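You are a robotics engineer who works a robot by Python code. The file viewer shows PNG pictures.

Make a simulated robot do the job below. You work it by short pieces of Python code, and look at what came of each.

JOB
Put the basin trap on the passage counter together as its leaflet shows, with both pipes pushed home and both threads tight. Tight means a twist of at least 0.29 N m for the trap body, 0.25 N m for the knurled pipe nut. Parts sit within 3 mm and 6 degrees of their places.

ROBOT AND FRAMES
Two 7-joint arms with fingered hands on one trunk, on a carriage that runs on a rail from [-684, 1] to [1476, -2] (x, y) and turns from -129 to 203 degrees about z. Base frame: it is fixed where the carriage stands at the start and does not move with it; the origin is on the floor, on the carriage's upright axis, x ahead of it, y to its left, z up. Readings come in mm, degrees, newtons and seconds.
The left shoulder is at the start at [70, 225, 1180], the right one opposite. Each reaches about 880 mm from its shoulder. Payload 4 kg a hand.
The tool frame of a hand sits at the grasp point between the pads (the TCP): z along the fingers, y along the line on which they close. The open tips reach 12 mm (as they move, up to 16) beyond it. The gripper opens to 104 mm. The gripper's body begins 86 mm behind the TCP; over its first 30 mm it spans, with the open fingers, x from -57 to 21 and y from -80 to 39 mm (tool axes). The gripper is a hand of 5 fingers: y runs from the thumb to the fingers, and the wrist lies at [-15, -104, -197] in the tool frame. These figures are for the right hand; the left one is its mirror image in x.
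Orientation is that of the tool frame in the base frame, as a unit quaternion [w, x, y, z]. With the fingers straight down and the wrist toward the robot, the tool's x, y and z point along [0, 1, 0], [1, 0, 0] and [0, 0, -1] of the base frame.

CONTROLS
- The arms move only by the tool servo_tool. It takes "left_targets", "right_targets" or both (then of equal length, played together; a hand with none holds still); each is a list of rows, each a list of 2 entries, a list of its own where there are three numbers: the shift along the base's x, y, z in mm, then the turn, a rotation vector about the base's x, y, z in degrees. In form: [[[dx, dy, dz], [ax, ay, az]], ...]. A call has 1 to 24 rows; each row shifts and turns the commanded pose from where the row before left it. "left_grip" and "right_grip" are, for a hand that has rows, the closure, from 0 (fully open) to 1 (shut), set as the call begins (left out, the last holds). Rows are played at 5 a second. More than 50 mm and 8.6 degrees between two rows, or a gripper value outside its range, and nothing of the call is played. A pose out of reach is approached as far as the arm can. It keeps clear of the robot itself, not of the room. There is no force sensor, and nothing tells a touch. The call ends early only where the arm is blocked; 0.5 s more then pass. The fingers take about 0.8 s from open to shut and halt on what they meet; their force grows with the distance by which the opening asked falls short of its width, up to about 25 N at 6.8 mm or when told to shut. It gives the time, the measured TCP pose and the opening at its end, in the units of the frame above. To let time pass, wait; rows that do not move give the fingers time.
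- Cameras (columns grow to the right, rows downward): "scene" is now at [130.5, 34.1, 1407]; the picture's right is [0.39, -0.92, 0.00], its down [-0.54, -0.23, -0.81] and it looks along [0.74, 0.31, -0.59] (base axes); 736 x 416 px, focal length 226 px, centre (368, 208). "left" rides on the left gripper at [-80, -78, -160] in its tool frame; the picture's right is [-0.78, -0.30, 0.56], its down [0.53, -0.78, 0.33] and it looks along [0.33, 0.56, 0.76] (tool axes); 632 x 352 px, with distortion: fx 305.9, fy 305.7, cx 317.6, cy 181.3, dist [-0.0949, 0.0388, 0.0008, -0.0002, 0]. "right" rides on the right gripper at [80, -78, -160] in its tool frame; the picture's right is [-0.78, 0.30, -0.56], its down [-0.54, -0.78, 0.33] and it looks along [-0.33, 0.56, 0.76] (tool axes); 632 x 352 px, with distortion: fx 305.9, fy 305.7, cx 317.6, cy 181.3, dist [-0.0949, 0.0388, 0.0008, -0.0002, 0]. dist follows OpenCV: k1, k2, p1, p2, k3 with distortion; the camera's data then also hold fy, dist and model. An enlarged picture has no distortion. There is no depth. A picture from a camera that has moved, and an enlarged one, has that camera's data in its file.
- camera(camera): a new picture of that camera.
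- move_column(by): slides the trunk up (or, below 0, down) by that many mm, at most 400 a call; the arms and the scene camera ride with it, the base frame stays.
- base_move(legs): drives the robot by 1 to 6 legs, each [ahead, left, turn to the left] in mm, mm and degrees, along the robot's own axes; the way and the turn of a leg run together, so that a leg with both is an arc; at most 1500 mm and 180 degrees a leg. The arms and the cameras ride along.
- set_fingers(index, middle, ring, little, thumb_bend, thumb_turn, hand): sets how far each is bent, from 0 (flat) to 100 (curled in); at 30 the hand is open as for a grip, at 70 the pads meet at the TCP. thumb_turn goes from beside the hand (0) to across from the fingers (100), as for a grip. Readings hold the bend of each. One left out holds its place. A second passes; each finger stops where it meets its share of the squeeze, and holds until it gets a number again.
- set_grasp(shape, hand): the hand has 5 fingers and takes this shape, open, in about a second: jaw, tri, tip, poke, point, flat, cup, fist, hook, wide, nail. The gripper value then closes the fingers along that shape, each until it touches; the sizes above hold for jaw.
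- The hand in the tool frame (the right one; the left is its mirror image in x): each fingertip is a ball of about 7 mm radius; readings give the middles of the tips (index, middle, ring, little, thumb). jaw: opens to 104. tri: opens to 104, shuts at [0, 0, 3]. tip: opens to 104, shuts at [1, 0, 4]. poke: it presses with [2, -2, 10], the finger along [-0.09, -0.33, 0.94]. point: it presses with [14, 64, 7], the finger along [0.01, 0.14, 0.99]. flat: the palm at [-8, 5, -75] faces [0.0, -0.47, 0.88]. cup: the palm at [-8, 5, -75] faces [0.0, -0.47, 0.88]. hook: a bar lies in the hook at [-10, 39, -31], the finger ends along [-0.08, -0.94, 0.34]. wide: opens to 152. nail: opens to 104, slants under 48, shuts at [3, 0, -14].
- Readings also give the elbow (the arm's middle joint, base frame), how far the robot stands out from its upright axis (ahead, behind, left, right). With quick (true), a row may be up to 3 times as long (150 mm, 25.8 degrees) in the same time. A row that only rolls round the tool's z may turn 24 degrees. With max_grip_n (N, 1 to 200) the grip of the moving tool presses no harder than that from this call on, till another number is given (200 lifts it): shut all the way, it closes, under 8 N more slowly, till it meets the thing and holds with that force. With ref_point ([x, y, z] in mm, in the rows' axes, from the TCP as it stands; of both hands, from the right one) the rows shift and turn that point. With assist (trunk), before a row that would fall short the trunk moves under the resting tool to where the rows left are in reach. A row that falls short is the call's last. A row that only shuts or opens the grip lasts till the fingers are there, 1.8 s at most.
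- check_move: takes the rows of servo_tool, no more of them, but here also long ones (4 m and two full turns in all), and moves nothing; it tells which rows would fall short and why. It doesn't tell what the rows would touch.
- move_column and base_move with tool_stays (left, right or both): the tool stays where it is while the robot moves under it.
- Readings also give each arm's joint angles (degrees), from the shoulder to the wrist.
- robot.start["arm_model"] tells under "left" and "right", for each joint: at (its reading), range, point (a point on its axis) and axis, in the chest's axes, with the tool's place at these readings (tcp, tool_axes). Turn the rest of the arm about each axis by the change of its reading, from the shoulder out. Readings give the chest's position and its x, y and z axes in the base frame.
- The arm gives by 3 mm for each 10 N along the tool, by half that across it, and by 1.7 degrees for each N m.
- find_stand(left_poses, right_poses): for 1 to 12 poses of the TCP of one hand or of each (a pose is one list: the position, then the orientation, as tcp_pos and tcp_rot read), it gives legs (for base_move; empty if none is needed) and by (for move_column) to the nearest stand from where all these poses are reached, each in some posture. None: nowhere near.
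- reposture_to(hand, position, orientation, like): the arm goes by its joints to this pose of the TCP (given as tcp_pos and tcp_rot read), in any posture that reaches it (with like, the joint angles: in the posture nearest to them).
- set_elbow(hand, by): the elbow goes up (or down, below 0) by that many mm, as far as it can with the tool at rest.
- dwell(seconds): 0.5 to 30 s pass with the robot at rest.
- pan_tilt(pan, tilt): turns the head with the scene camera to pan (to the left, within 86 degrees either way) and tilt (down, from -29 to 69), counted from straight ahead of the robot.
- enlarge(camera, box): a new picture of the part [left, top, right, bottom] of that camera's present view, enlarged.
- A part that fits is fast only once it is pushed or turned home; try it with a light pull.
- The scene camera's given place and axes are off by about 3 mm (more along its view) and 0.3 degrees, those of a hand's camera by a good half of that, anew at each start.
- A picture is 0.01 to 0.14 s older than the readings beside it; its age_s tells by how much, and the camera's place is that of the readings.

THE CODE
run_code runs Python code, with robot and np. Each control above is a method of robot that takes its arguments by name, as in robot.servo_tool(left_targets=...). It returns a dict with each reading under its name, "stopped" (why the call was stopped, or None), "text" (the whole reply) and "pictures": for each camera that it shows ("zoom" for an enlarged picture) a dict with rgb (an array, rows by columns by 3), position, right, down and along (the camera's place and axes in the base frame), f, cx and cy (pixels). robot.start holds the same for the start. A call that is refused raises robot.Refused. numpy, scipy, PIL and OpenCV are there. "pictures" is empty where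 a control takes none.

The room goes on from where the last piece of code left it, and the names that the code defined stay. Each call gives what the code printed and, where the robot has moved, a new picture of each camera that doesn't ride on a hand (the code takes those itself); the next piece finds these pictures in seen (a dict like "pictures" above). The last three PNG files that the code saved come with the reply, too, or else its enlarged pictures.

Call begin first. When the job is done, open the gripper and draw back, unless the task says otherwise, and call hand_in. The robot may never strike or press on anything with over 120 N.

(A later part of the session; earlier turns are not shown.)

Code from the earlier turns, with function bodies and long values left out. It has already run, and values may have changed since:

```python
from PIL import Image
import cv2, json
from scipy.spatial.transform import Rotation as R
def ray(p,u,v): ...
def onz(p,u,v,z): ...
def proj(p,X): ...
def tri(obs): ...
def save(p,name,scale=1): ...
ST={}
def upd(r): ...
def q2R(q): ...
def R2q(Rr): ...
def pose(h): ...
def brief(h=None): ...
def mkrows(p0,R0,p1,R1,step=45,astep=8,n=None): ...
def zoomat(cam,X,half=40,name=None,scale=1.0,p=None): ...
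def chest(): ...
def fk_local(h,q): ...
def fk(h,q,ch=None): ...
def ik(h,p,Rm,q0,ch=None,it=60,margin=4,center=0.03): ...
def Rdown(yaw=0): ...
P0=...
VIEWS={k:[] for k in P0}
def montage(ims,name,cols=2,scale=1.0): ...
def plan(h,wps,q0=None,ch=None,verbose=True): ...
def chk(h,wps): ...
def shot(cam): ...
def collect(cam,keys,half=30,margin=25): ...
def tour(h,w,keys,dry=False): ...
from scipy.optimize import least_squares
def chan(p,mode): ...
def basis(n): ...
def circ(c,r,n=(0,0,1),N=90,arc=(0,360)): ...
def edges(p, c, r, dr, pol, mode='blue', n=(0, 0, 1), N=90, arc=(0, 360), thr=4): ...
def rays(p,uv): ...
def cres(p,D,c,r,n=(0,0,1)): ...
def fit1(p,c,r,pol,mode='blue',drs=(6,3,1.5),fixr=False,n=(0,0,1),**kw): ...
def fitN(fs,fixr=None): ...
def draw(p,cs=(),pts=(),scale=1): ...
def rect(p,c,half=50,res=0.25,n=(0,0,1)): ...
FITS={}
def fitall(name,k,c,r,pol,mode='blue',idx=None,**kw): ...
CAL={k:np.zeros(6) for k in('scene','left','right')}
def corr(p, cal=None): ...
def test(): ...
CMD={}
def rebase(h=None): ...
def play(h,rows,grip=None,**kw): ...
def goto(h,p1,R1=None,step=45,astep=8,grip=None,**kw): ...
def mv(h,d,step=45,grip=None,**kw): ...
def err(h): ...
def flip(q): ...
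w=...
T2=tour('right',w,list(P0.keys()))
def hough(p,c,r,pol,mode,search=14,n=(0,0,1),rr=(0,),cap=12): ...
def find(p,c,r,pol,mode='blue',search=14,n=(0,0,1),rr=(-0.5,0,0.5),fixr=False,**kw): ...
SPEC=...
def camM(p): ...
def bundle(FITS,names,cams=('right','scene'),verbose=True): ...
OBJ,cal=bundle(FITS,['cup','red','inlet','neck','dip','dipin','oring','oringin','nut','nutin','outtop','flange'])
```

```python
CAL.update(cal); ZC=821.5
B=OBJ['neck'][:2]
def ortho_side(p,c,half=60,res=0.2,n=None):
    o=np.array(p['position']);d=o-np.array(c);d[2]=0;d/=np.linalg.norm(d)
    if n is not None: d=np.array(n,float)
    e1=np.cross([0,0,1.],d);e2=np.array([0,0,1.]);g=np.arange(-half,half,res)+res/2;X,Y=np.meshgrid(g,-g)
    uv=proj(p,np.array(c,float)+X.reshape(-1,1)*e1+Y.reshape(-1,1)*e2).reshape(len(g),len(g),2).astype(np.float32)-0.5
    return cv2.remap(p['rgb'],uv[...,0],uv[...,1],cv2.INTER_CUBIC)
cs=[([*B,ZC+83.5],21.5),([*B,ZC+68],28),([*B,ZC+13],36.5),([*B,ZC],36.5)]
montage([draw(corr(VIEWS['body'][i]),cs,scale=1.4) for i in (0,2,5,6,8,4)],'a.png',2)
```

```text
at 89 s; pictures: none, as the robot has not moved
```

View /workdir/runs/start0/a.png

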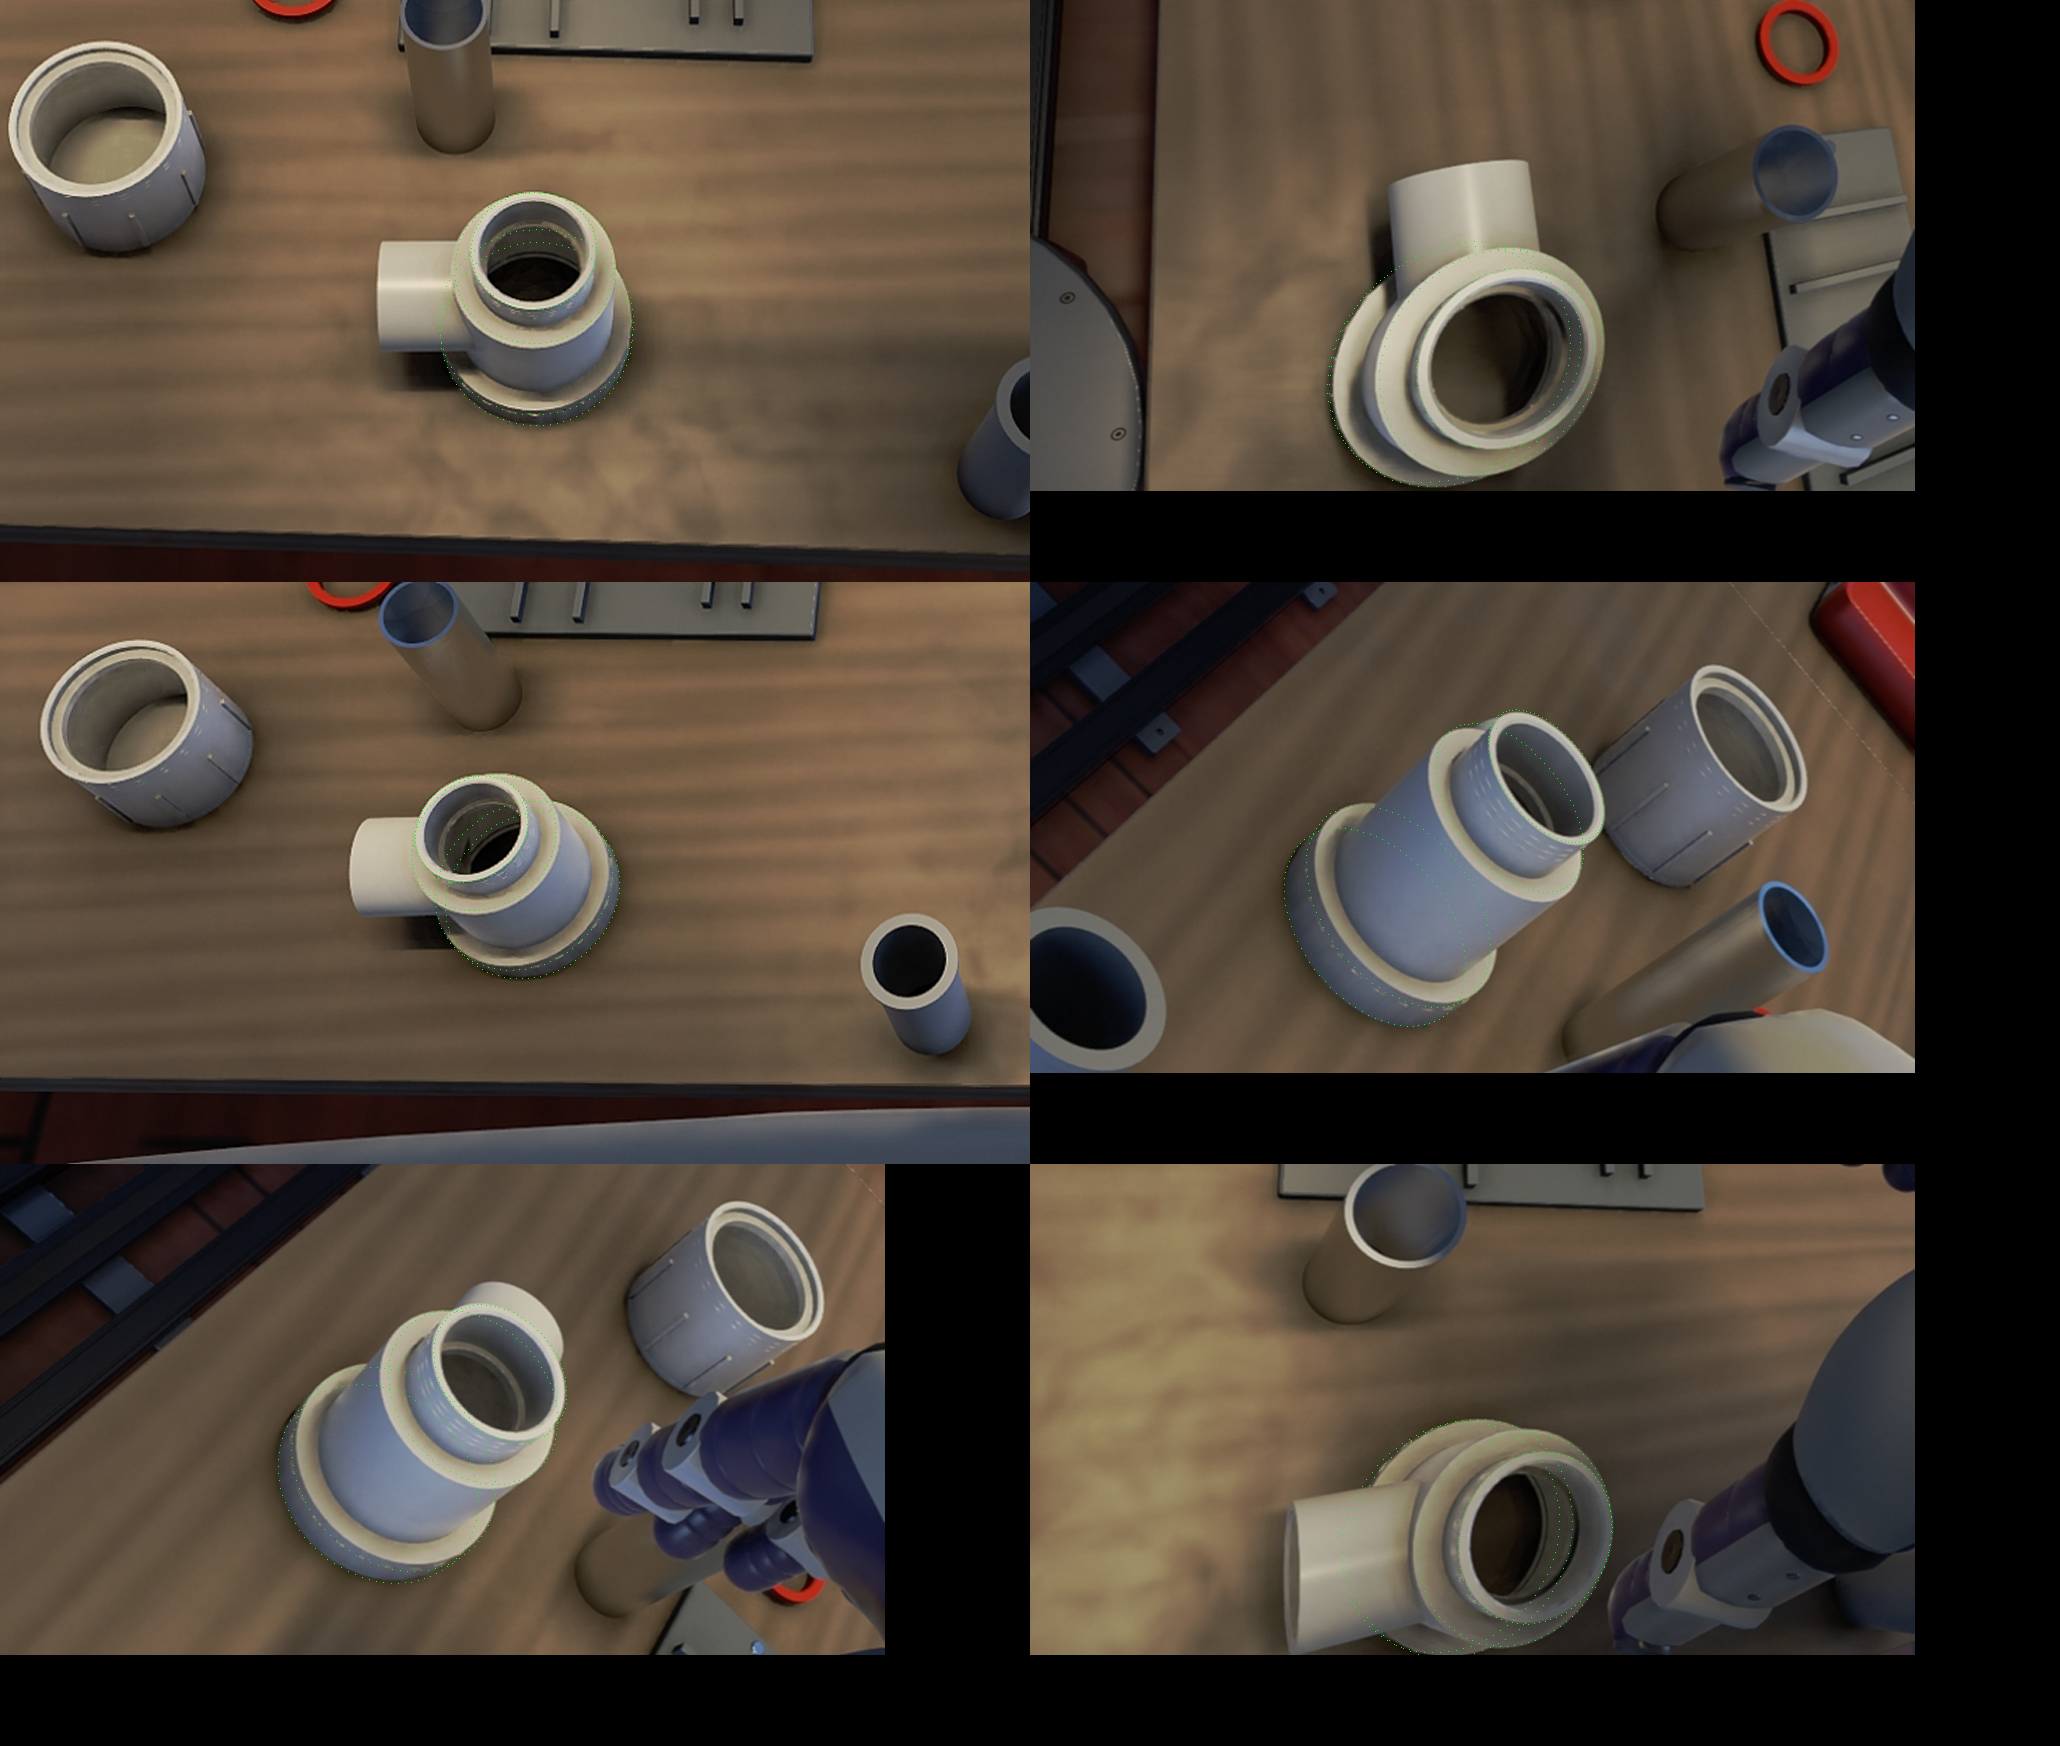

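```python
goto('right',[1140,380,990],Rdown(40))
SH={}
ims=[]
for sh in ('tri','tip','nail'):
    upd(robot.set_grasp(shape=sh,hand='right'))
    for g in (0,0.3,0.4,0.5,0.6,0.7,0.8,0.9,1.0):
        play('right',[[[0,0,0],[0,0,0]]],grip=g)
        ft=np.array(ST['right_fingertips']); SH[sh,g]=ft
        print(sh,g,ST['right_grip_width'],ST['right_bend'],ft.round(0).astype(int).tolist())
        if g in(0.4,0.8): ims.append(shot('right'))
    play('right',[[[0,0,0],[0,0,0]]],grip=0)
montage(ims,'a.png',2,1.2)
```

```text
tri 0 102.0 [31.0, 30.0, 95.0, 96.0, 30.0, 97.0] [[9, 58, 4], [-10, 58, 4], [-25, -7, -55], [-36, -9, -61], [0, -61, 2]]
tri 0.3 72.5 [42.0, 43.0, 95.0, 96.0, 42.0, 99.0] [[8, 43, 4], [-9, 43, 4], [-25, -7, -55], [-37, -9, -62], [0, -44, 3]]
tri 0.4 61.9 [46.0, 46.0, 95.0, 96.0, 46.0, 100.0] [[9, 37, 4], [-8, 39, 4], [-25, -7, -55], [-37, -9, -62], [0, -38, 3]]
tri 0.5 52.4 [50.0, 50.0, 95.0, 96.0, 50.0, 100.0] [[10, 33, 4], [-8, 33, 4], [-25, -7, -55], [-36, -9, -62], [0, -34, 2]]
tri 0.6 41.6 [54.0, 54.0, 95.0, 96.0, 53.0, 100.0] [[9, 28, 4], [-9, 28, 4], [-25, -7, -55], [-37, -8, -61], [0, -28, 1]]
tri 0.7 27.7 [59.0, 59.0, 95.0, 96.0, 59.0, 100.0] [[9, 21, 4], [-9, 22, 4], [-25, -7, -55], [-36, -9, -62], [0, -22, 3]]
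tri 0.8 19.3 [63.0, 63.0, 95.0, 96.0, 63.0, 100.0] [[10, 16, 4], [-9, 17, 3], [-25, -7, -55], [-37, -7, -62], [-1, -16, 3]]
tri 0.9 12.1 [66.0, 66.0, 95.0, 96.0, 65.0, 100.0] [[8, 12, 4], [-10, 13, 4], [-25, -7, -55], [-35, -8, -61], [0, -12, 2]]
tri 1.0 0.2 [70.0, 71.0, 96.0, 97.0, 70.0, 100.0] [[8, 3, 4], [-8, 3, 2], [-25, -7, -56], [-36, -8, -63], [0, -3, 2]]
tip 0 92.7 [31.0, 93.0, 95.0, 96.0, 34.0, 97.0] [[0, 58, 2], [-10, -4, -47], [-25, -7, -56], [-36, -8, -62], [2, -60, 2]]
tip 0.3 70.0 [42.0, 93.0, 95.0, 96.0, 44.0, 100.0] [[0, 43, 3], [-10, -4, -47], [-25, -7, -55], [-36, -8, -62], [0, -44, 2]]
tip 0.4 64.7 [45.0, 93.0, 95.0, 96.0, 46.0, 100.0] [[1, 38, 4], [-10, -4, -47], [-25, -7, -55], [-36, -8, -62], [0, -39, 3]]
tip 0.5 52.5 [50.0, 93.0, 95.0, 96.0, 50.0, 100.0] [[0, 33, 4], [-9, -4, -48], [-25, -7, -57], [-36, -8, -62], [0, -34, 3]]
tip 0.6 39.6 [58.0, 93.0, 95.0, 96.0, 56.0, 100.0] [[2, 22, 3], [-9, -4, -48], [-25, -7, -57], [-36, -8, -62], [0, -24, 2]]
tip 0.7 27.5 [58.0, 93.0, 95.0, 96.0, 59.0, 100.0] [[0, 22, 4], [-9, -3, -47], [-25, -7, -55], [-37, -8, -62], [1, -22, 3]]
tip 0.8 19.8 [62.0, 93.0, 95.0, 96.0, 63.0, 100.0] [[-1, 16, 4], [-9, -4, -46], [-25, -7, -55], [-36, -8, -62], [-1, -16, 2]]
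tip 0.9 7.8 [66.0, 93.0, 96.0, 97.0, 67.0, 100.0] [[0, 12, 4], [-8, -3, -48], [-26, -7, -55], [-36, -8, -63], [0, -12, 3]]
tip 1.0 0.2 [69.0, 94.0, 95.0, 96.0, 70.0, 100.0] [[2, 5, 4], [-8, -3, -48], [-26, -7, -55], [-36, -8, -62], [1, -5, 3]]
nail 0 97.4 [31.0, 93.0, 95.0, 96.0, 33.0, 97.0] [[0, 60, 2], [-8, -3, -48], [-25, -8, -55], [-36, -8, -62], [0, -59, 2]]
nail 0.3 71.9 [45.0, 94.0, 96.0, 97.0, 44.0, 100.0] [[-1, 38, 4], [-8, -3, -48], [-25, -7, -56], [-37, -9, -62], [0, -40, 4]]
nail 0.4 63.1 [51.0, 94.0, 96.0, 97.0, 40.0, 100.0] [[1, 37, -3], [-9, -5, -48], [-25, -7, -56], [-35, -8, -63], [0, -37, -2]]
nail 0.5 53.7 [63.0, 94.0, 96.0, 97.0, 38.0, 100.0] [[2, 26, -10], [-9, -4, -50], [-24, -7, -57], [-35, -8, -63], [1, -27, -10]]
nail 0.6 42.3 [63.0, 93.0, 95.0, 96.0, 41.0, 100.0] [[0, 28, -14], [-8, -4, -47], [-26, -6, -55], [-37, -8, -62], [1, -29, -15]]
nail 0.7 31.1 [70.0, 93.0, 95.0, 96.0, 50.0, 100.0] [[2, 23, -14], [-8, -4, -47], [-26, -6, -55], [-37, -8, -63], [2, -24, -15]]
nail 0.8 20.5 [72.0, 93.0, 95.0, 96.0, 50.0, 100.0] [[3, 16, -14], [-8, -4, -47], [-26, -6, -55], [-37, -8, -63], [2, -18, -16]]
nail 0.9 11.2 [74.0, 93.0, 95.0, 96.0, 50.0, 100.0] [[4, 13, -14], [-9, -4, -48], [-26, -6, -55], [-37, -8, -63], [3, -13, -15]]
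nail 1.0 0.2 [77.0, 94.0, 96.0, 97.0, 51.0, 100.0] [[4, 2, -14], [-9, -3, -49], [-25, -7, -56], [-36, -8, -63], [3, -7, -15]]
at 137 s; pictures: scene, a.png
```

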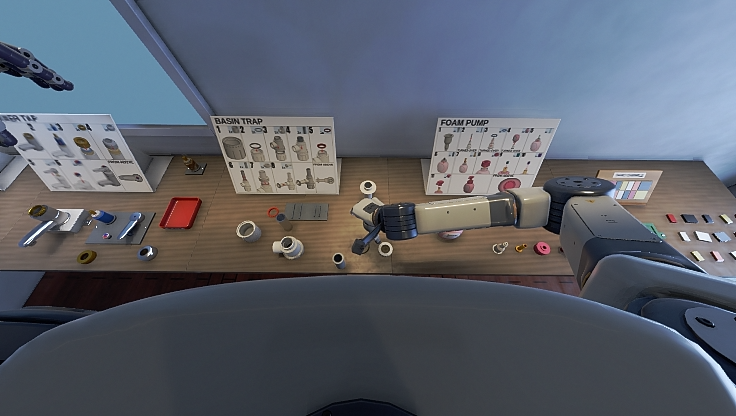

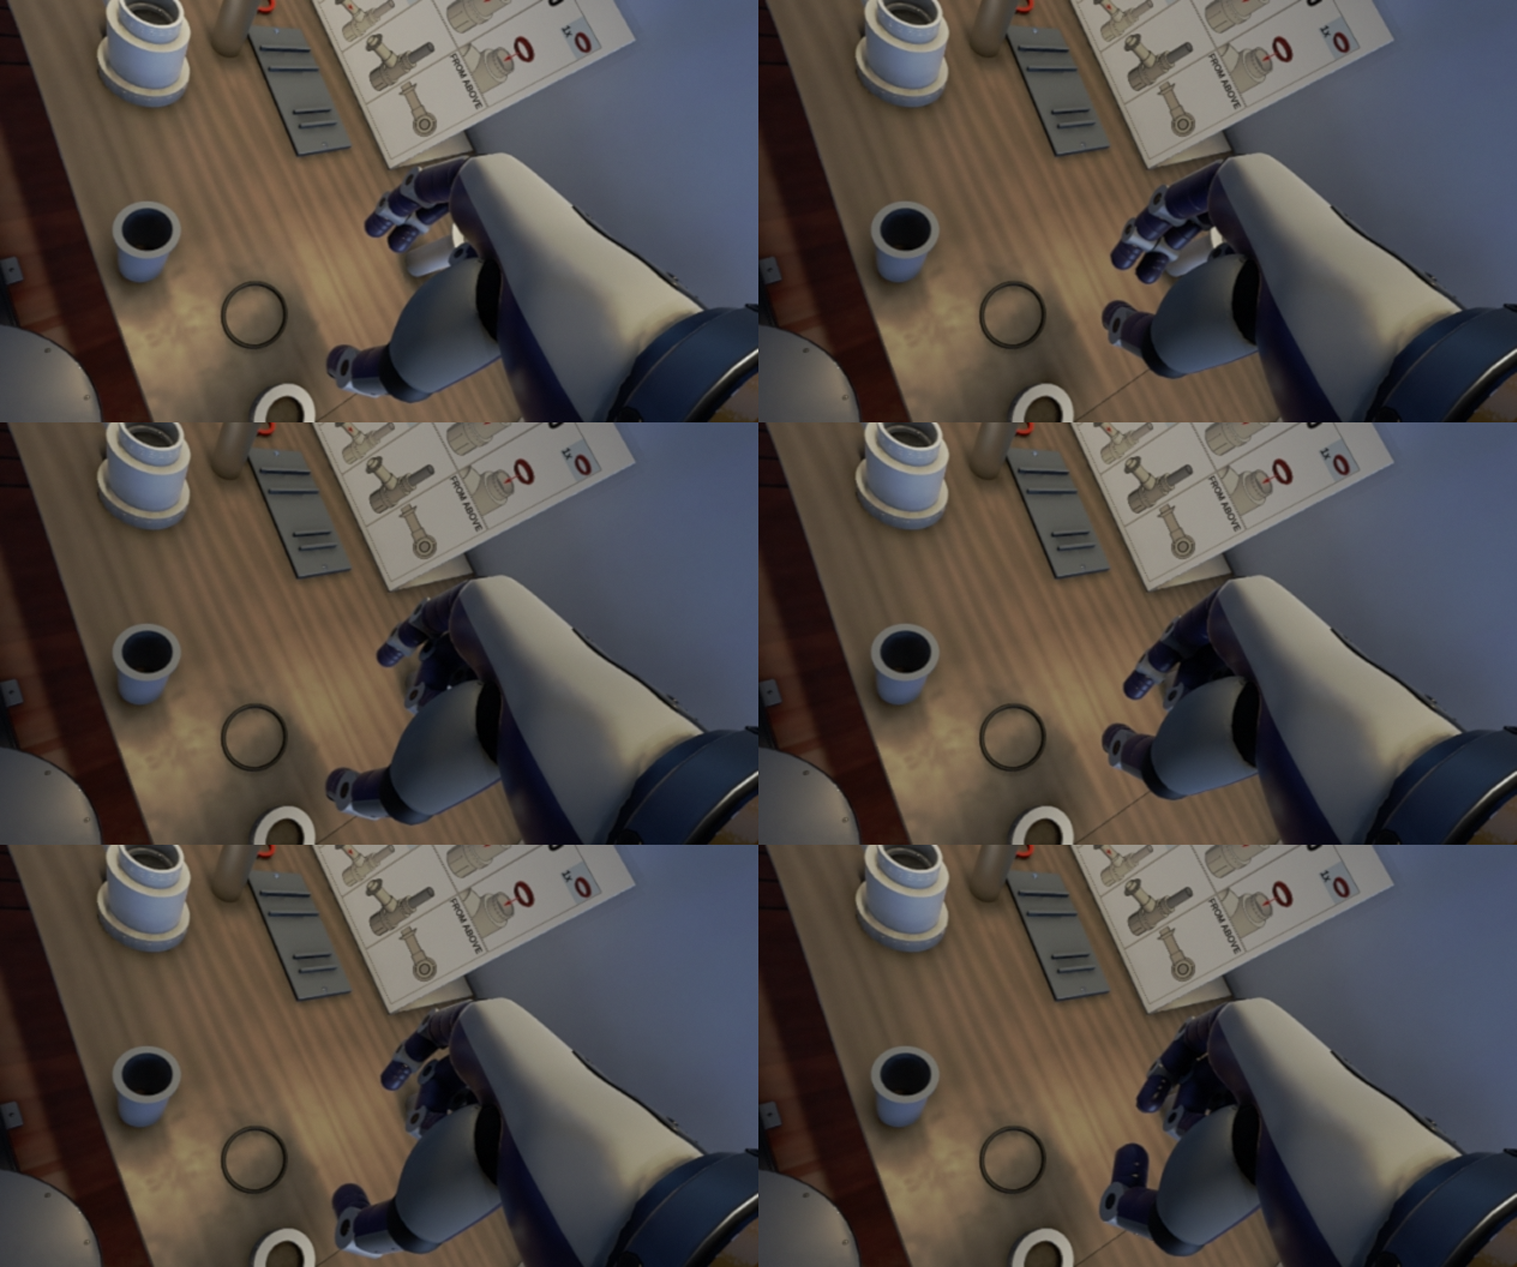

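```python
# nominal mount from the readings (averaged)
ms=[]
for k in VIEWS:
    for v in VIEWS[k]:
        if v['cam']=='right' and v.get('tcp') is not None:
            p,Rr=v['tcp']; ms.append((Rr.inv().apply(v['position']-p),(Rr.inv()*R.from_matrix(camM(v))).as_quat(canonical=True)))
mp=np.mean([m[0] for m in ms],0); mR=R.from_quat([m[1] for m in ms]).mean(); print(mp,np.std([m[0] for m in ms],0),mR.as_matrix().T.round(4).tolist())
MOUNT={'right':(mp,mR.as_matrix())}
Mx=np.diag([-1,1,1.]); ML=Mx@mR.as_matrix()@np.diag([-1,1,1.]); MOUNT['left']=(Mx@mp,ML); print(ML.T)
def intool(p):
    # same picture with the camera expressed in its hand's tool frame (calibrated)
    h=p['cam']; q=dict(p.get('raw',p)); q['position']=MOUNT[h][0].copy(); q['right'],q['down'],q['along']=MOUNT[h][1].T; q.pop('_corr',None)
    return corr(q)
def inworld(p,P=None):
    # camera placed from a tool pose (default: commanded)
    h=p['cam']; q=intool(p); pp,Rr=P or CMD[h]
    q['position']=pp+Rr.apply(q['position'])
    for k in('right','down','along'): q[k]=Rr.apply(q[k])
    return q
def zoomtool(h,Xt,halfmm=40):
    q=dict(cam=h,f=305.9,fy=305.7,cx=317.6,cy=181.3,dist=np.array([-0.0949,0.0388,0.0008,-0.0002,0])); q=intool(q)
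    u,v=proj(q,Xt)[0]; d=(np.array(Xt)-q['position'])@q['along']; half=min(175,max(29,halfmm*305.9/d)); hw=half*632/352
    box=[u-hw,v-half,u+hw,v+half]; dx=max(0,-box[0])-max(0,box[2]-632); dy=max(0,-box[1])-max(0,box[3]-352)
    z=robot.enlarge(camera=h,box=[int(round(box[0]+dx)),int(round(box[1]+dy)),int(round(box[2]+dx)),int(round(box[3]+dy))])['pictures']['zoom']; z['cam']=h
    return z
def zoomw(h,X,halfmm=40):
    if h=='scene':
        p=shot('scene'); p['cam']='scene'; pc=corr(p); d=(np.array(X)-pc['position'])@pc['along']
        z=zoomat('scene',X,max(34,halfmm*226/d),p=pc); z['cam']='scene'; return corr(z)
    p,Rr=CMD[h]; return inworld(zoomtool(h,Rr.inv().apply(np.array(X,float)-p),halfmm))
def balls(q,ft,r=7): return [(f,r,f-q['position']) for f in np.array(ft,float)]
ims=[]
for sh,g in (('nail',0.8),('tri',0.7)):
    upd(robot.set_grasp(shape=sh,hand='right')); play('right',[[[0,0,0],[0,0,0]]]*3,grip=g); upd(robot.dwell(seconds=0.5))
    ft=np.array(ST['right_fingertips']); print(ft)
    z=intool(zoomtool('right',[0,0,-5],25)); ims.append(draw(z,balls(z,ft[[0,1,4]]),scale=1.4))
    zs=zoomw('scene',CMD['right'][0],30); ims.append(zs['rgb'])
montage(ims,'a.png',2)
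```

```text
[  79.97  -77.78 -160.83] [0.81 1.2  0.84] [[-0.7763, 0.2957, -0.5567], [-0.5346, -0.7769, 0.3326], [-0.3342, 0.5558, 0.7612]]
[[-0.78 -0.3   0.56]
 [ 0.53 -0.78  0.33]
 [ 0.33  0.56  0.76]]
[[  2.   17.3 -13.8]
 [ -8.8  -3.6 -47.8]
 [-25.2  -7.2 -55.7]
 [-35.9  -7.  -62.9]
 [  1.9 -18.1 -15.1]]
[[  8.7  23.3   4. ]
 [ -8.9  22.4   4. ]
 [-24.9  -7.  -54.6]
 [-35.9  -7.  -62.9]
 [  0.  -22.8   3.3]]
at 146 s; pictures: scene, a.png
```

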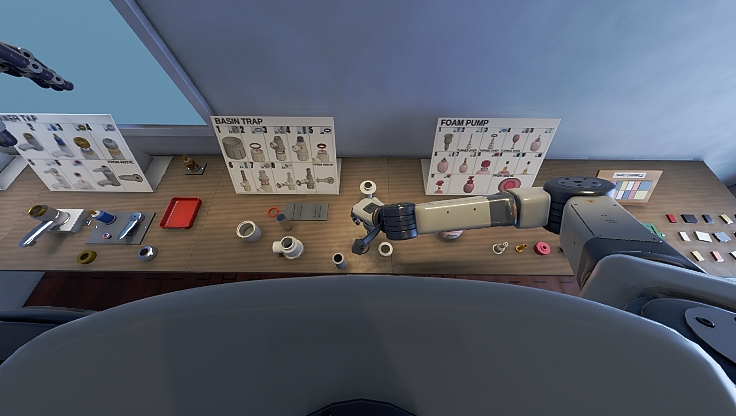

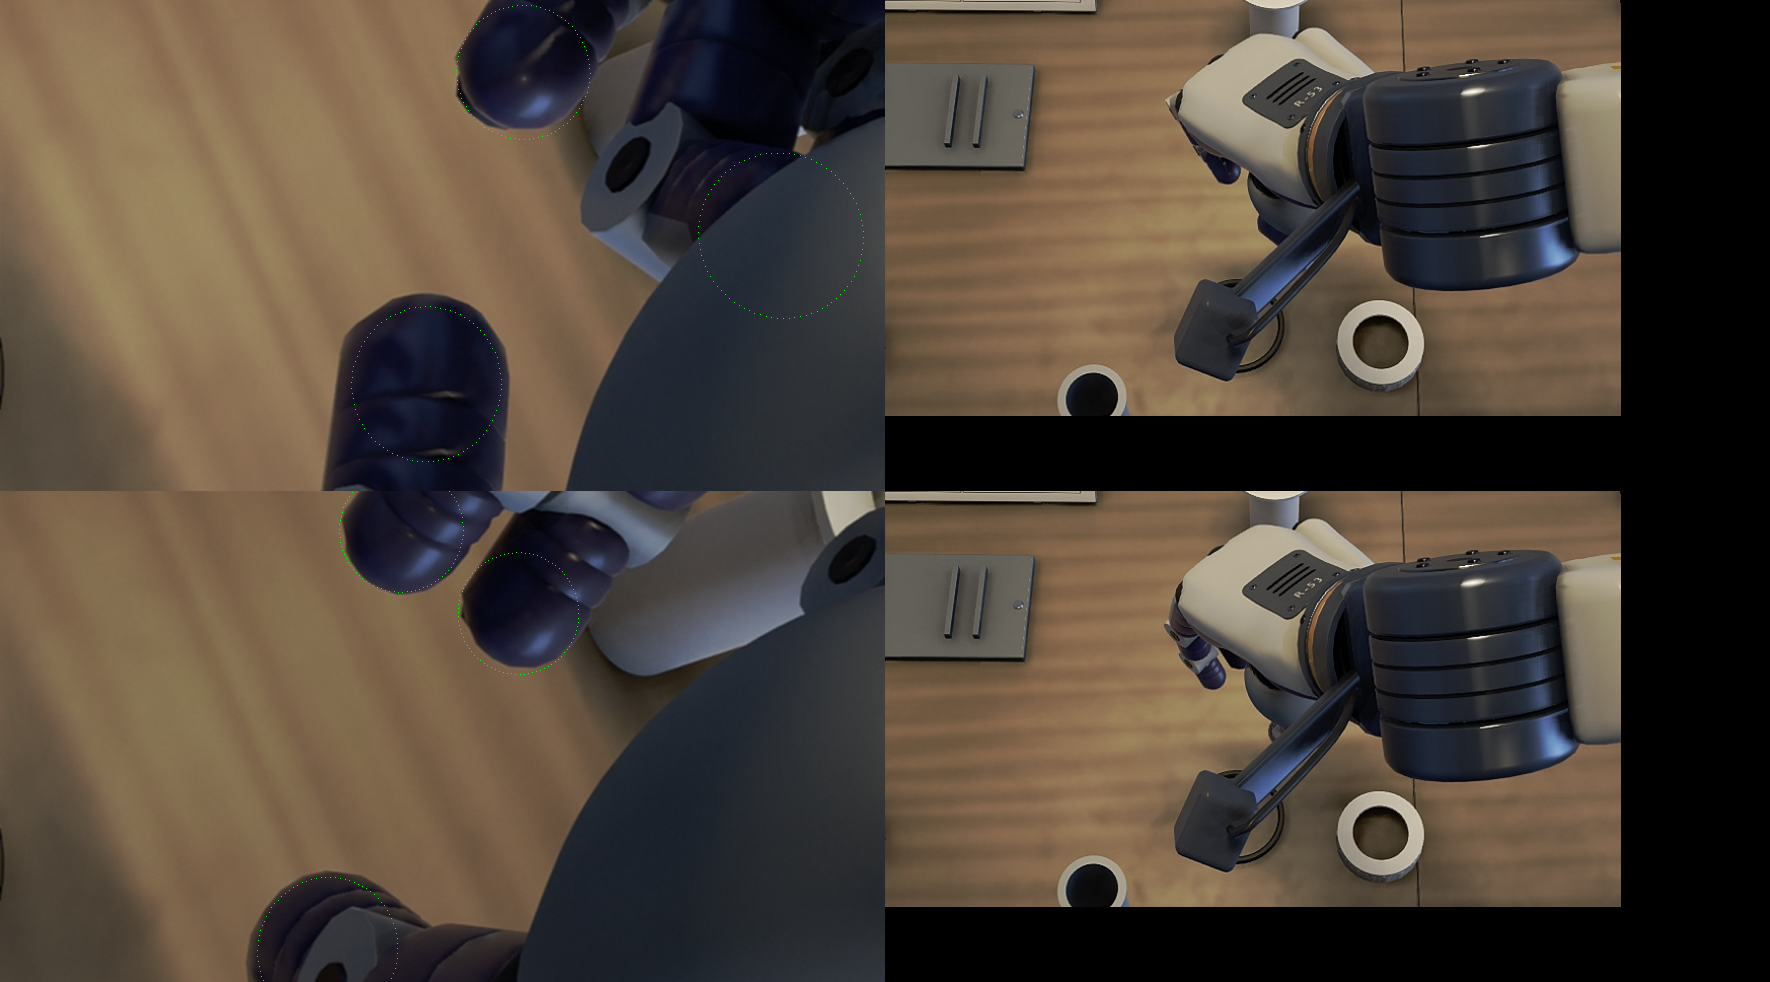

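```python
def fit3(fs,radii,c0,n0=(0,0,1),freen=False,dz=None):
    # pose of concentric circles of known radii (one or more pictures)
    e1,e2,n0=basis(n0); dz=dz or [0]*len(fs)
    def un(x):
        n=n0+(x[3]*e1+x[4]*e2 if freen else 0); return x[:3],n/np.linalg.norm(n)
    def fun(x):
        c,n=un(x); return np.concatenate([cres(f['p'],f['D'],c+n*d,r,n) for f,r,d in zip(fs,radii,dz)]+[x[3:]*1e-3])
    s=least_squares(fun,np.r_[c0,0,0],loss='soft_l1',f_scale=0.3); c,n=un(s.x)
    return c,n,float(np.sqrt(np.mean(s.fun**2)))
def oring(z,c0,n0=(0,0,1),freen=False,search=8):
    a=find(z,c0,29.3,1,'r',search,n0,thr=2); b=find(z,c0,24.8,-1,'r',search,n0,thr=2)
    c,n,e=fit3([a,b],[29.2,24.8],c0,n0,freen); print('oring',c,n,'rms %.2f'%e,a['nin'],b['nin'],'r',a['r'],b['r']); return c,n
def Z(h,n=1): return play(h,[[[0,0,0],[0,0,0]]]*n)
def grip(h,g,n=1,**kw): return play(h,[[[0,0,0],[0,0,0]]]*n,grip=g,**kw)
upd(robot.set_grasp(shape='nail',hand='right')); grip('right',0.84,3)
ft=np.array(ST['right_fingertips']); print(ft[[0,4]],ST['right_grip_width'])
Ro=Rdown(30); OC=np.array([1128.15,373.6,823.5])
mid=(ft[0]+ft[4])/2; pin=np.array([mid[0],0,0])
tgt=OC+Ro.apply([0,27,0])-Ro.apply(pin); print(tgt)
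goto('right',[tgt[0],tgt[1],900],Ro); goto('right',[tgt[0],tgt[1],840],Ro,step=20); upd(robot.dwell(seconds=0.5)); print(err('right'))
z=zoomw('right',OC,45); c,n=oring(z,OC); Image.fromarray(draw(z,[(c,27)],scale=2)).save('a.png')
```

```text
[[  2.9  14.  -13.9]
 [  1.8 -16.3 -15.2]] 16.5
[1116.69  398.16  823.5 ]
(array([ 0.21,  2.74, -0.3 ]), array([0.  , 0.  , 0.02]))
oring [1134.07  364.31  826.95] [0. 0. 1.] rms 0.40 31 17 r 29.830557798447995 24.477703967557545
at 152 s; pictures: scene, a.png
```

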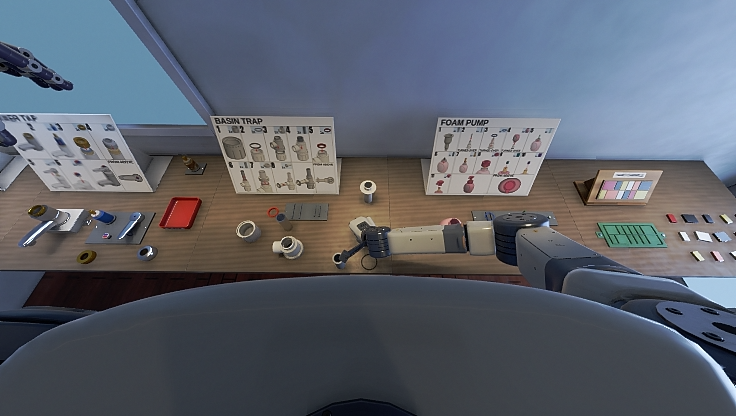

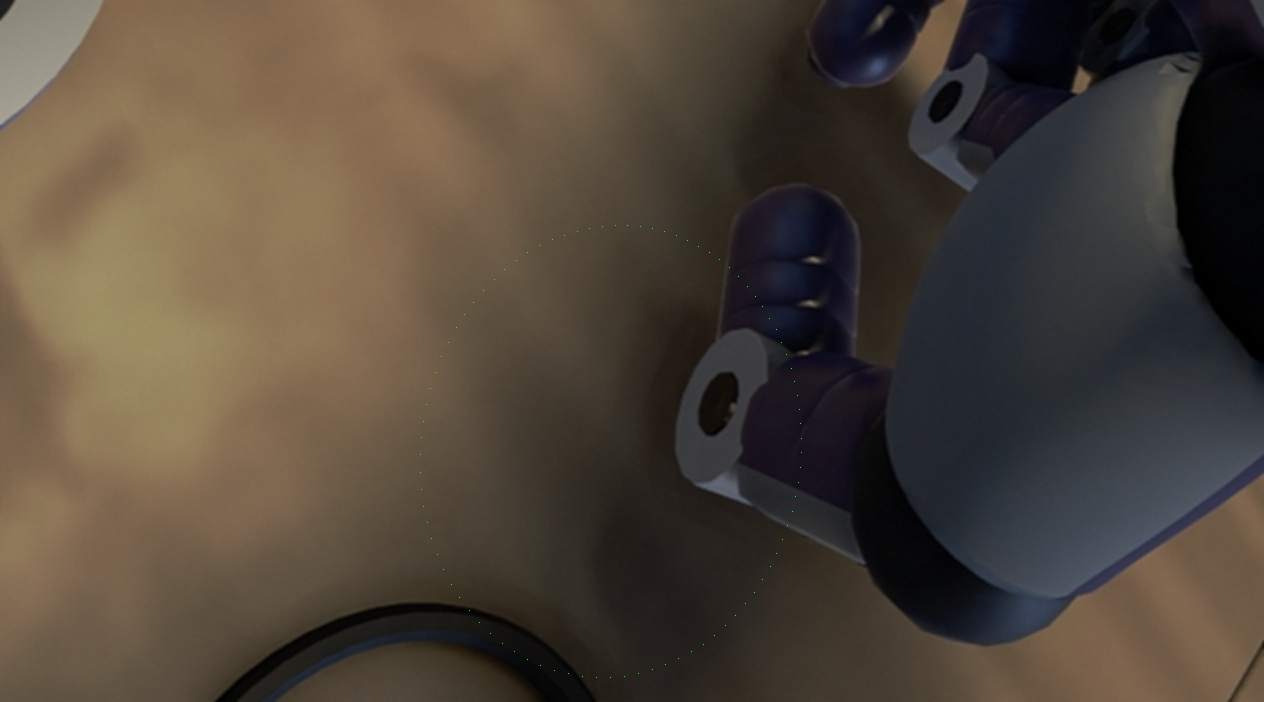

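```python
print(ST['text'])
zs=zoomw('scene',[1130,340,825],110); pr=shot('right')
montage([draw(zs,[(OC,27),(OBJ['nut'][:3],25.5),(OBJ['dip'][:3],18.2)],scale=1.8),cv2.resize(pr['rgb'],None,fx=2,fy=2)],'a.png',1)
```

```text
t: 152.2
left_tcp_pos: [660.9, 390.5, 1393.6]
left_tcp_rot: [0.0, -0.004, 1.0, 0.0]
left_grip_width: 103.5
left_shape: jaw
left_bend: [30.0, 30.0, 30.0, 30.0, 30.0, 97.0]
left_fingertips: [[-6.1, 57.5, 3.1], [10.5, 59.4, 3.4], [28.0, 60.2, -0.2], [42.4, 56.7, -18.8], [-0.5, -58.9, 1.9]]
left_joint angles: [-8.7, 76.6, 52.0, 115.4, 83.9, -98.9, 14.7]
left_elbow: [590.3, 64.0, 1367.7]
right_tcp_pos: [1116.9, 400.9, 839.7]
right_tcp_rot: [0.0, -0.259, 0.966, 0.0]
right_grip_width: 16.5
right_shape: nail
right_bend: [73.0, 93.0, 95.0, 96.0, 50.0, 100.0]
right_fingertips: [[2.9, 14.0, -13.9], [-8.9, -4.5, -47.8], [-24.9, -7.0, -54.6], [-35.9, -7.0, -62.9], [1.8, -16.3, -15.2]]
right_joint angles: [39.6, 20.0, -100.3, 88.1, -0.2, -50.4, 75.9]
right_elbow: [1467.1, 275.7, 1178.6]
trunk travel left (down, up): [-927.0, 13.0]
robot x, y, heading: [1148.6, -1.9, 90.7]
stands out: [473.0, 228.0, 2054.0, 549.0]
chest position: [1148.7, -3.0, 1431.4]
chest axes: [[-0.0102, 0.9999, 0.0], [-0.9999, -0.0102, 0.0], [0.0, 0.0, 1.0]]
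head pan, tilt: [-0.1, 62.0]
at 152 s; pictures: a.png
```

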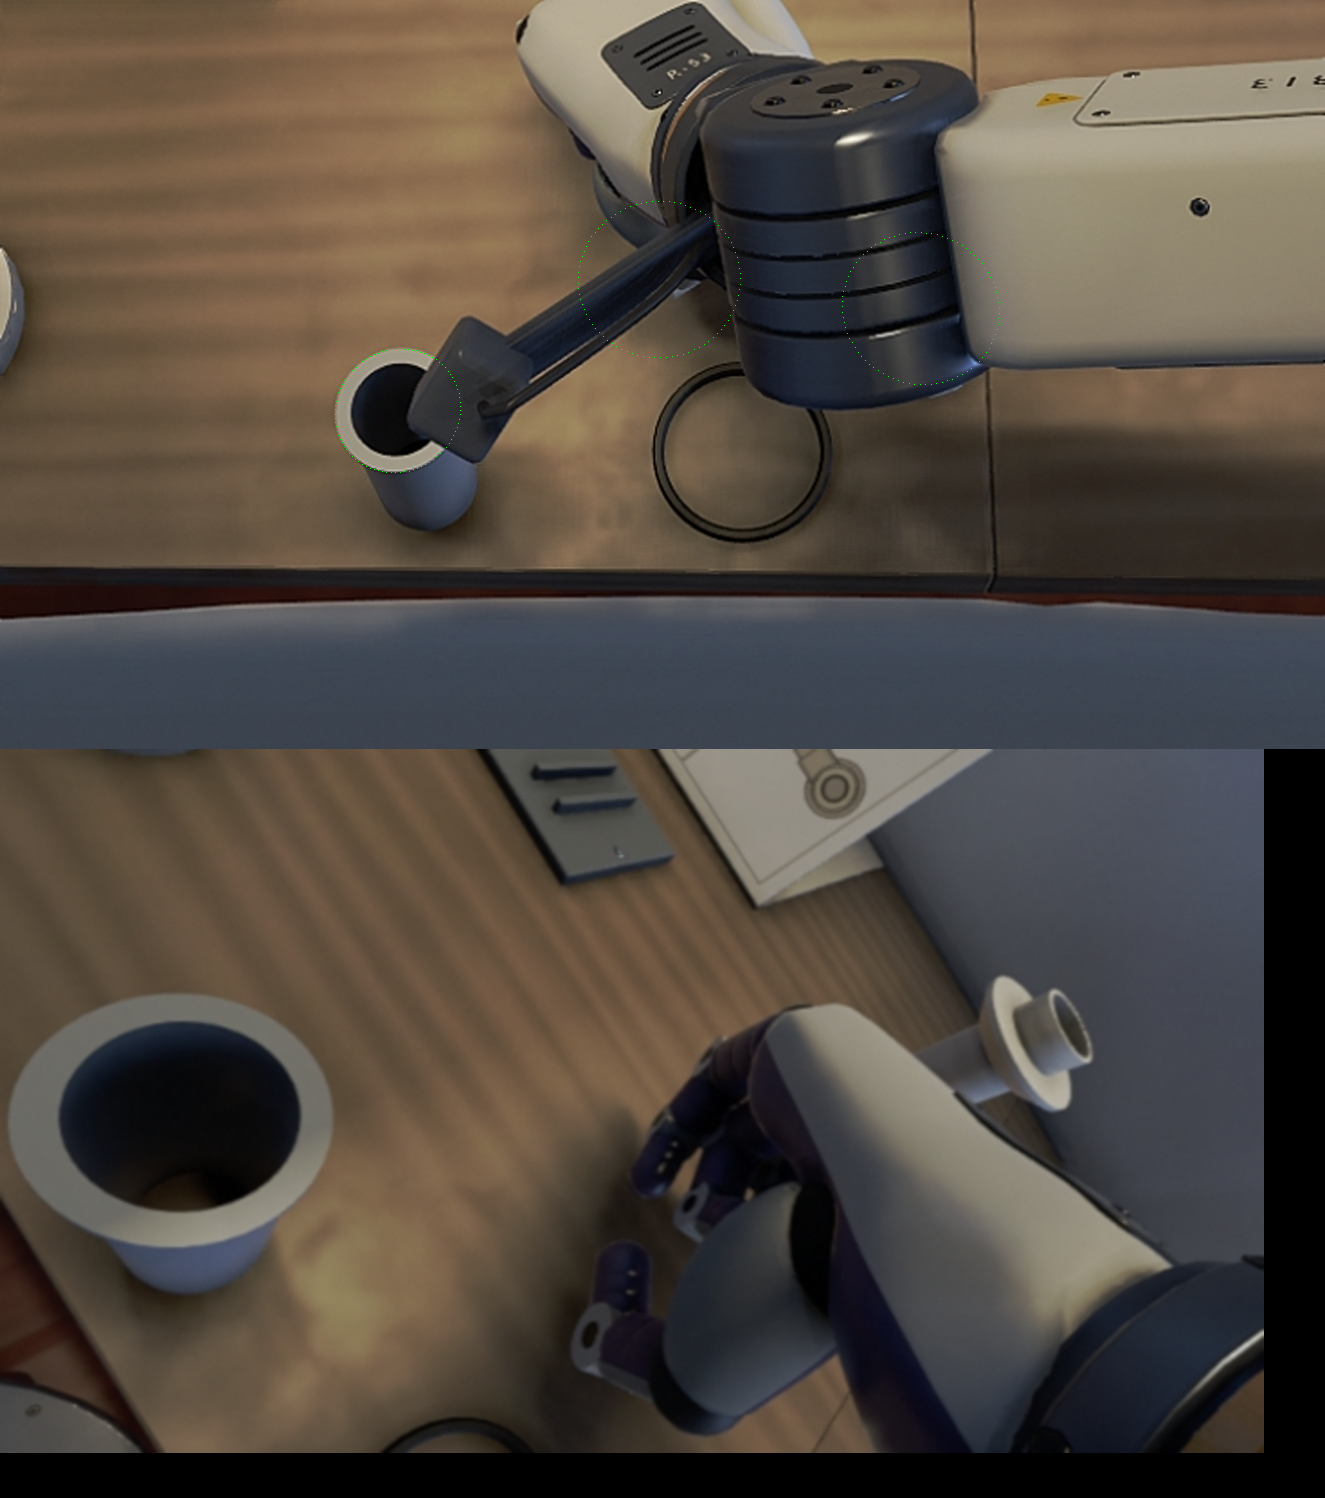

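```python
goto('right',[1117,398,940],step=15)
print(onz(zs,742/1.8,453/1.8,823.5))
OC=onz(zs,742/1.8,453/1.8,823.5)
goto('right',[1165,345,930],step=20); upd(robot.dwell(seconds=0.5))
z=zoomw('right',OC,45); c,n=oring(z,OC)
zs=zoomw('scene',[1000,420,825],200); pr=shot('right'); pr['cam']='right'
montage([draw(zs,[(c,27),(OBJ['nut'][:3],25.5),(OBJ['dip'][:3],18.2),(OBJ['cup'][:3],32),(OBJ['red'][:3],21),(OBJ['neck'][:3],21.5),(OBJ['inlet'][:3],16),(OBJ['outtop'][:3],16)],scale=2),draw(inworld(pr),[(c,27),(OBJ['nut'][:3],25.5)],scale=2)],'a.png',1)
```

```text
[1155.8   315.51  823.5 ]
oring [1155.58  314.62  824.58] [0. 0. 1.] rms 0.18 90 90 r 29.300387579894664 24.920518140310943
at 156 s; pictures: scene, a.png
```

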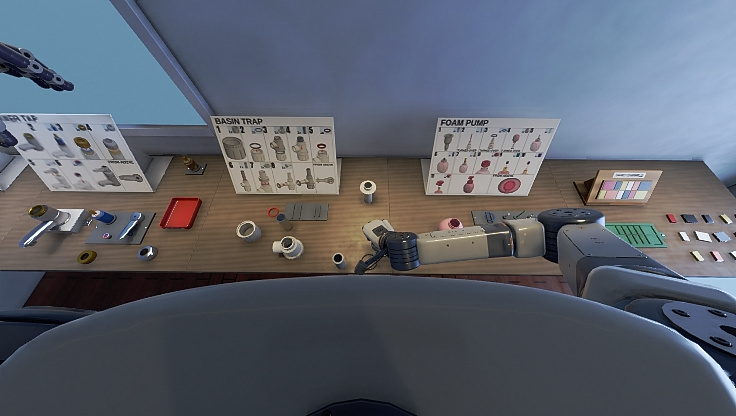

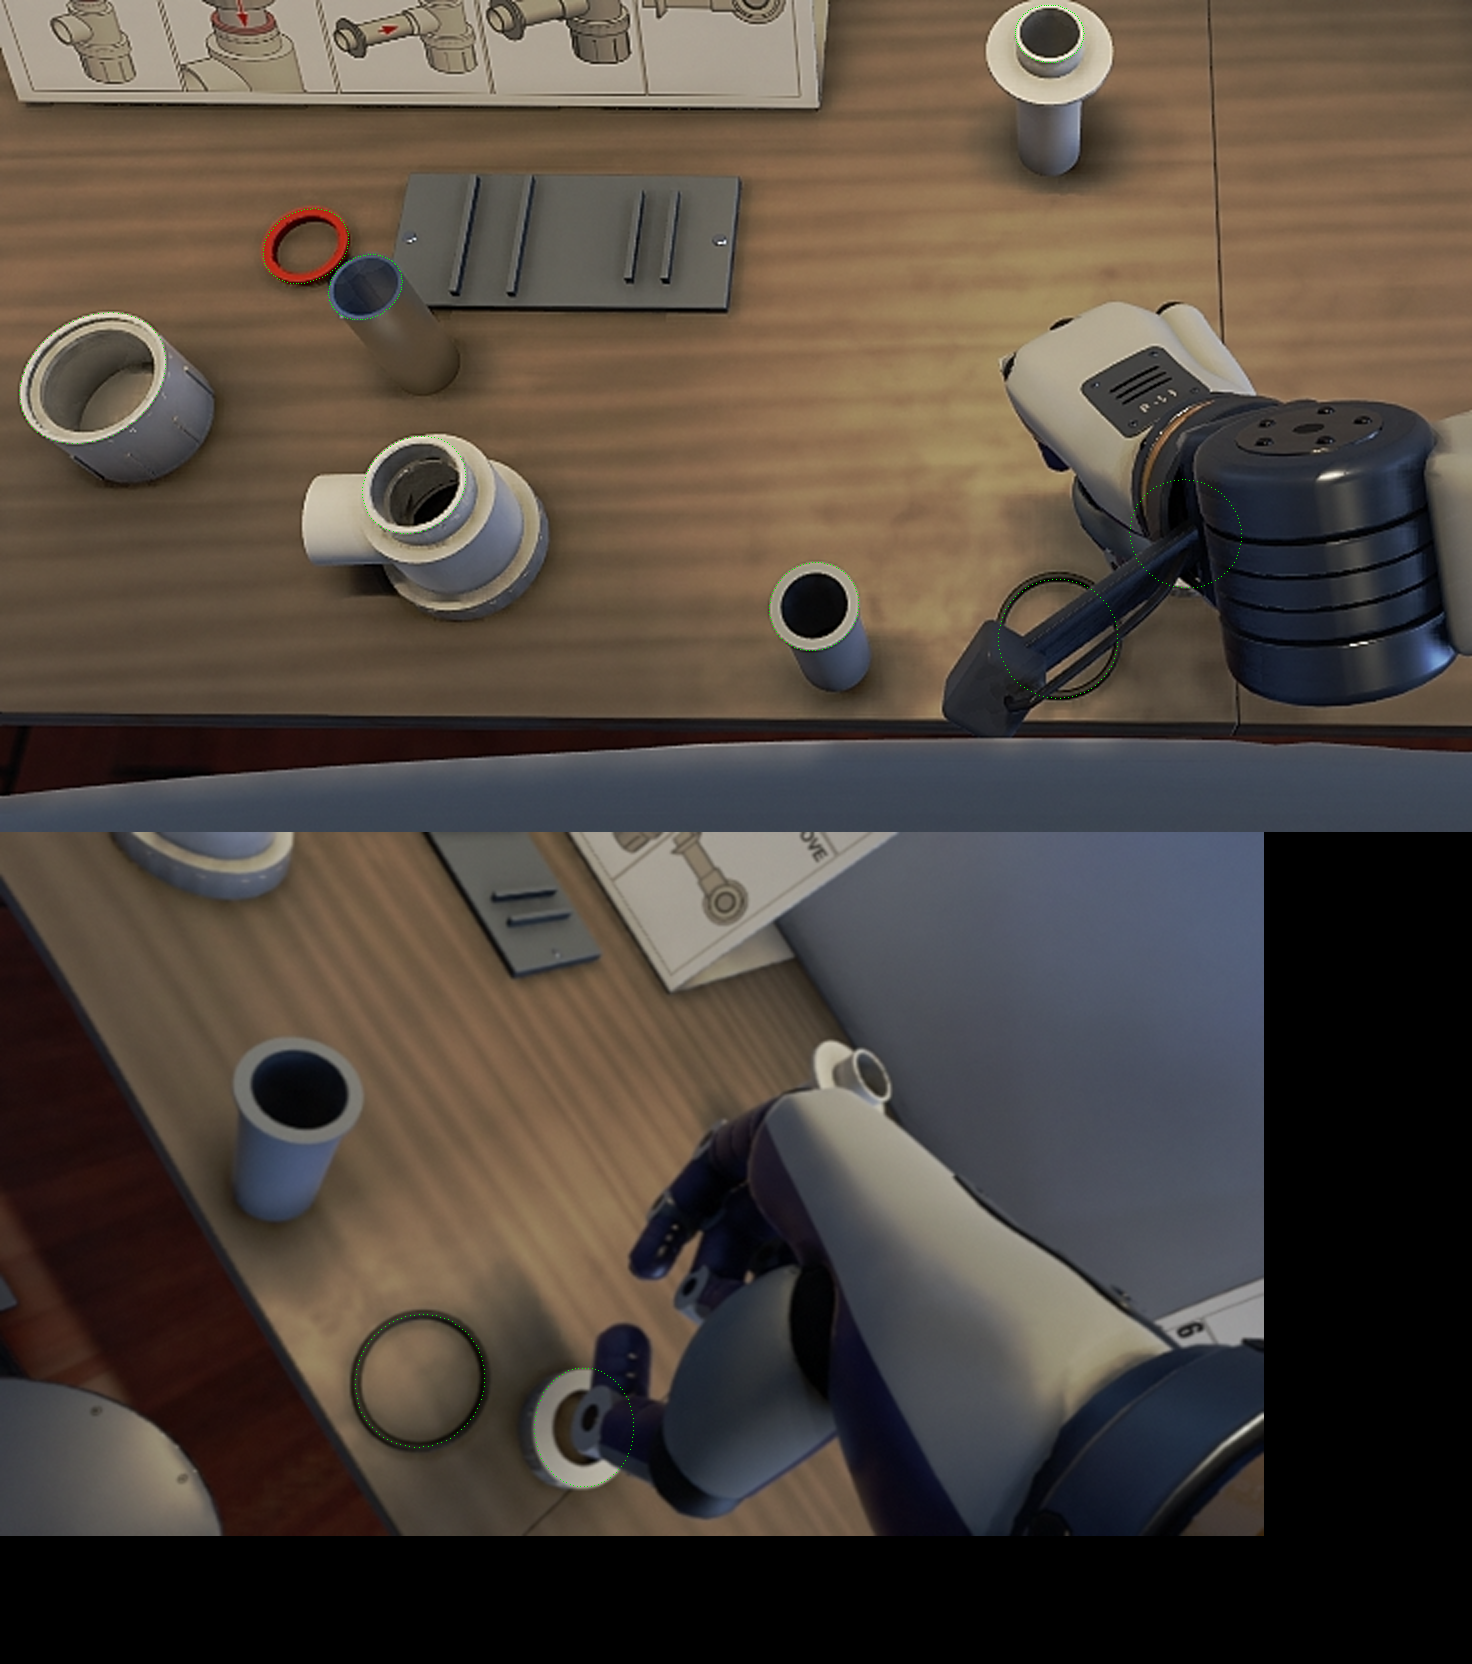

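```python
OC=c.copy()
tgt=OC+Ro.apply([0,27,0])-Ro.apply(pin)
goto('right',[tgt[0],tgt[1],880],step=15); upd(robot.dwell(seconds=0.5))
z=zoomw('right',OC,45); c,n=oring(z,OC); ims=[draw(z,[(c,27)])]
if np.linalg.norm(c-OC)<4:
    goto('right',[tgt[0],tgt[1],835],step=10); upd(robot.dwell(seconds=0.5)); print(err('right'))
    z=zoomw('right',OC,45); c,n=oring(z,OC); ims.append(draw(z,[(c,27)]))
montage(ims,'a.png',2,1.3)
```

```text
oring [1156.51  315.58  823.02] [0. 0. 1.] rms 0.28 78 81 r 29.120074375606233 24.474028565759642
(array([-2.02,  1.12,  0.7 ]), array([0.  , 0.  , 0.02]))
oring [1158.04  316.22  821.71] [0. 0. 1.] rms 0.46 64 48 r 28.92054830479016 23.746772290997157
at 159 s; pictures: scene, a.png
```

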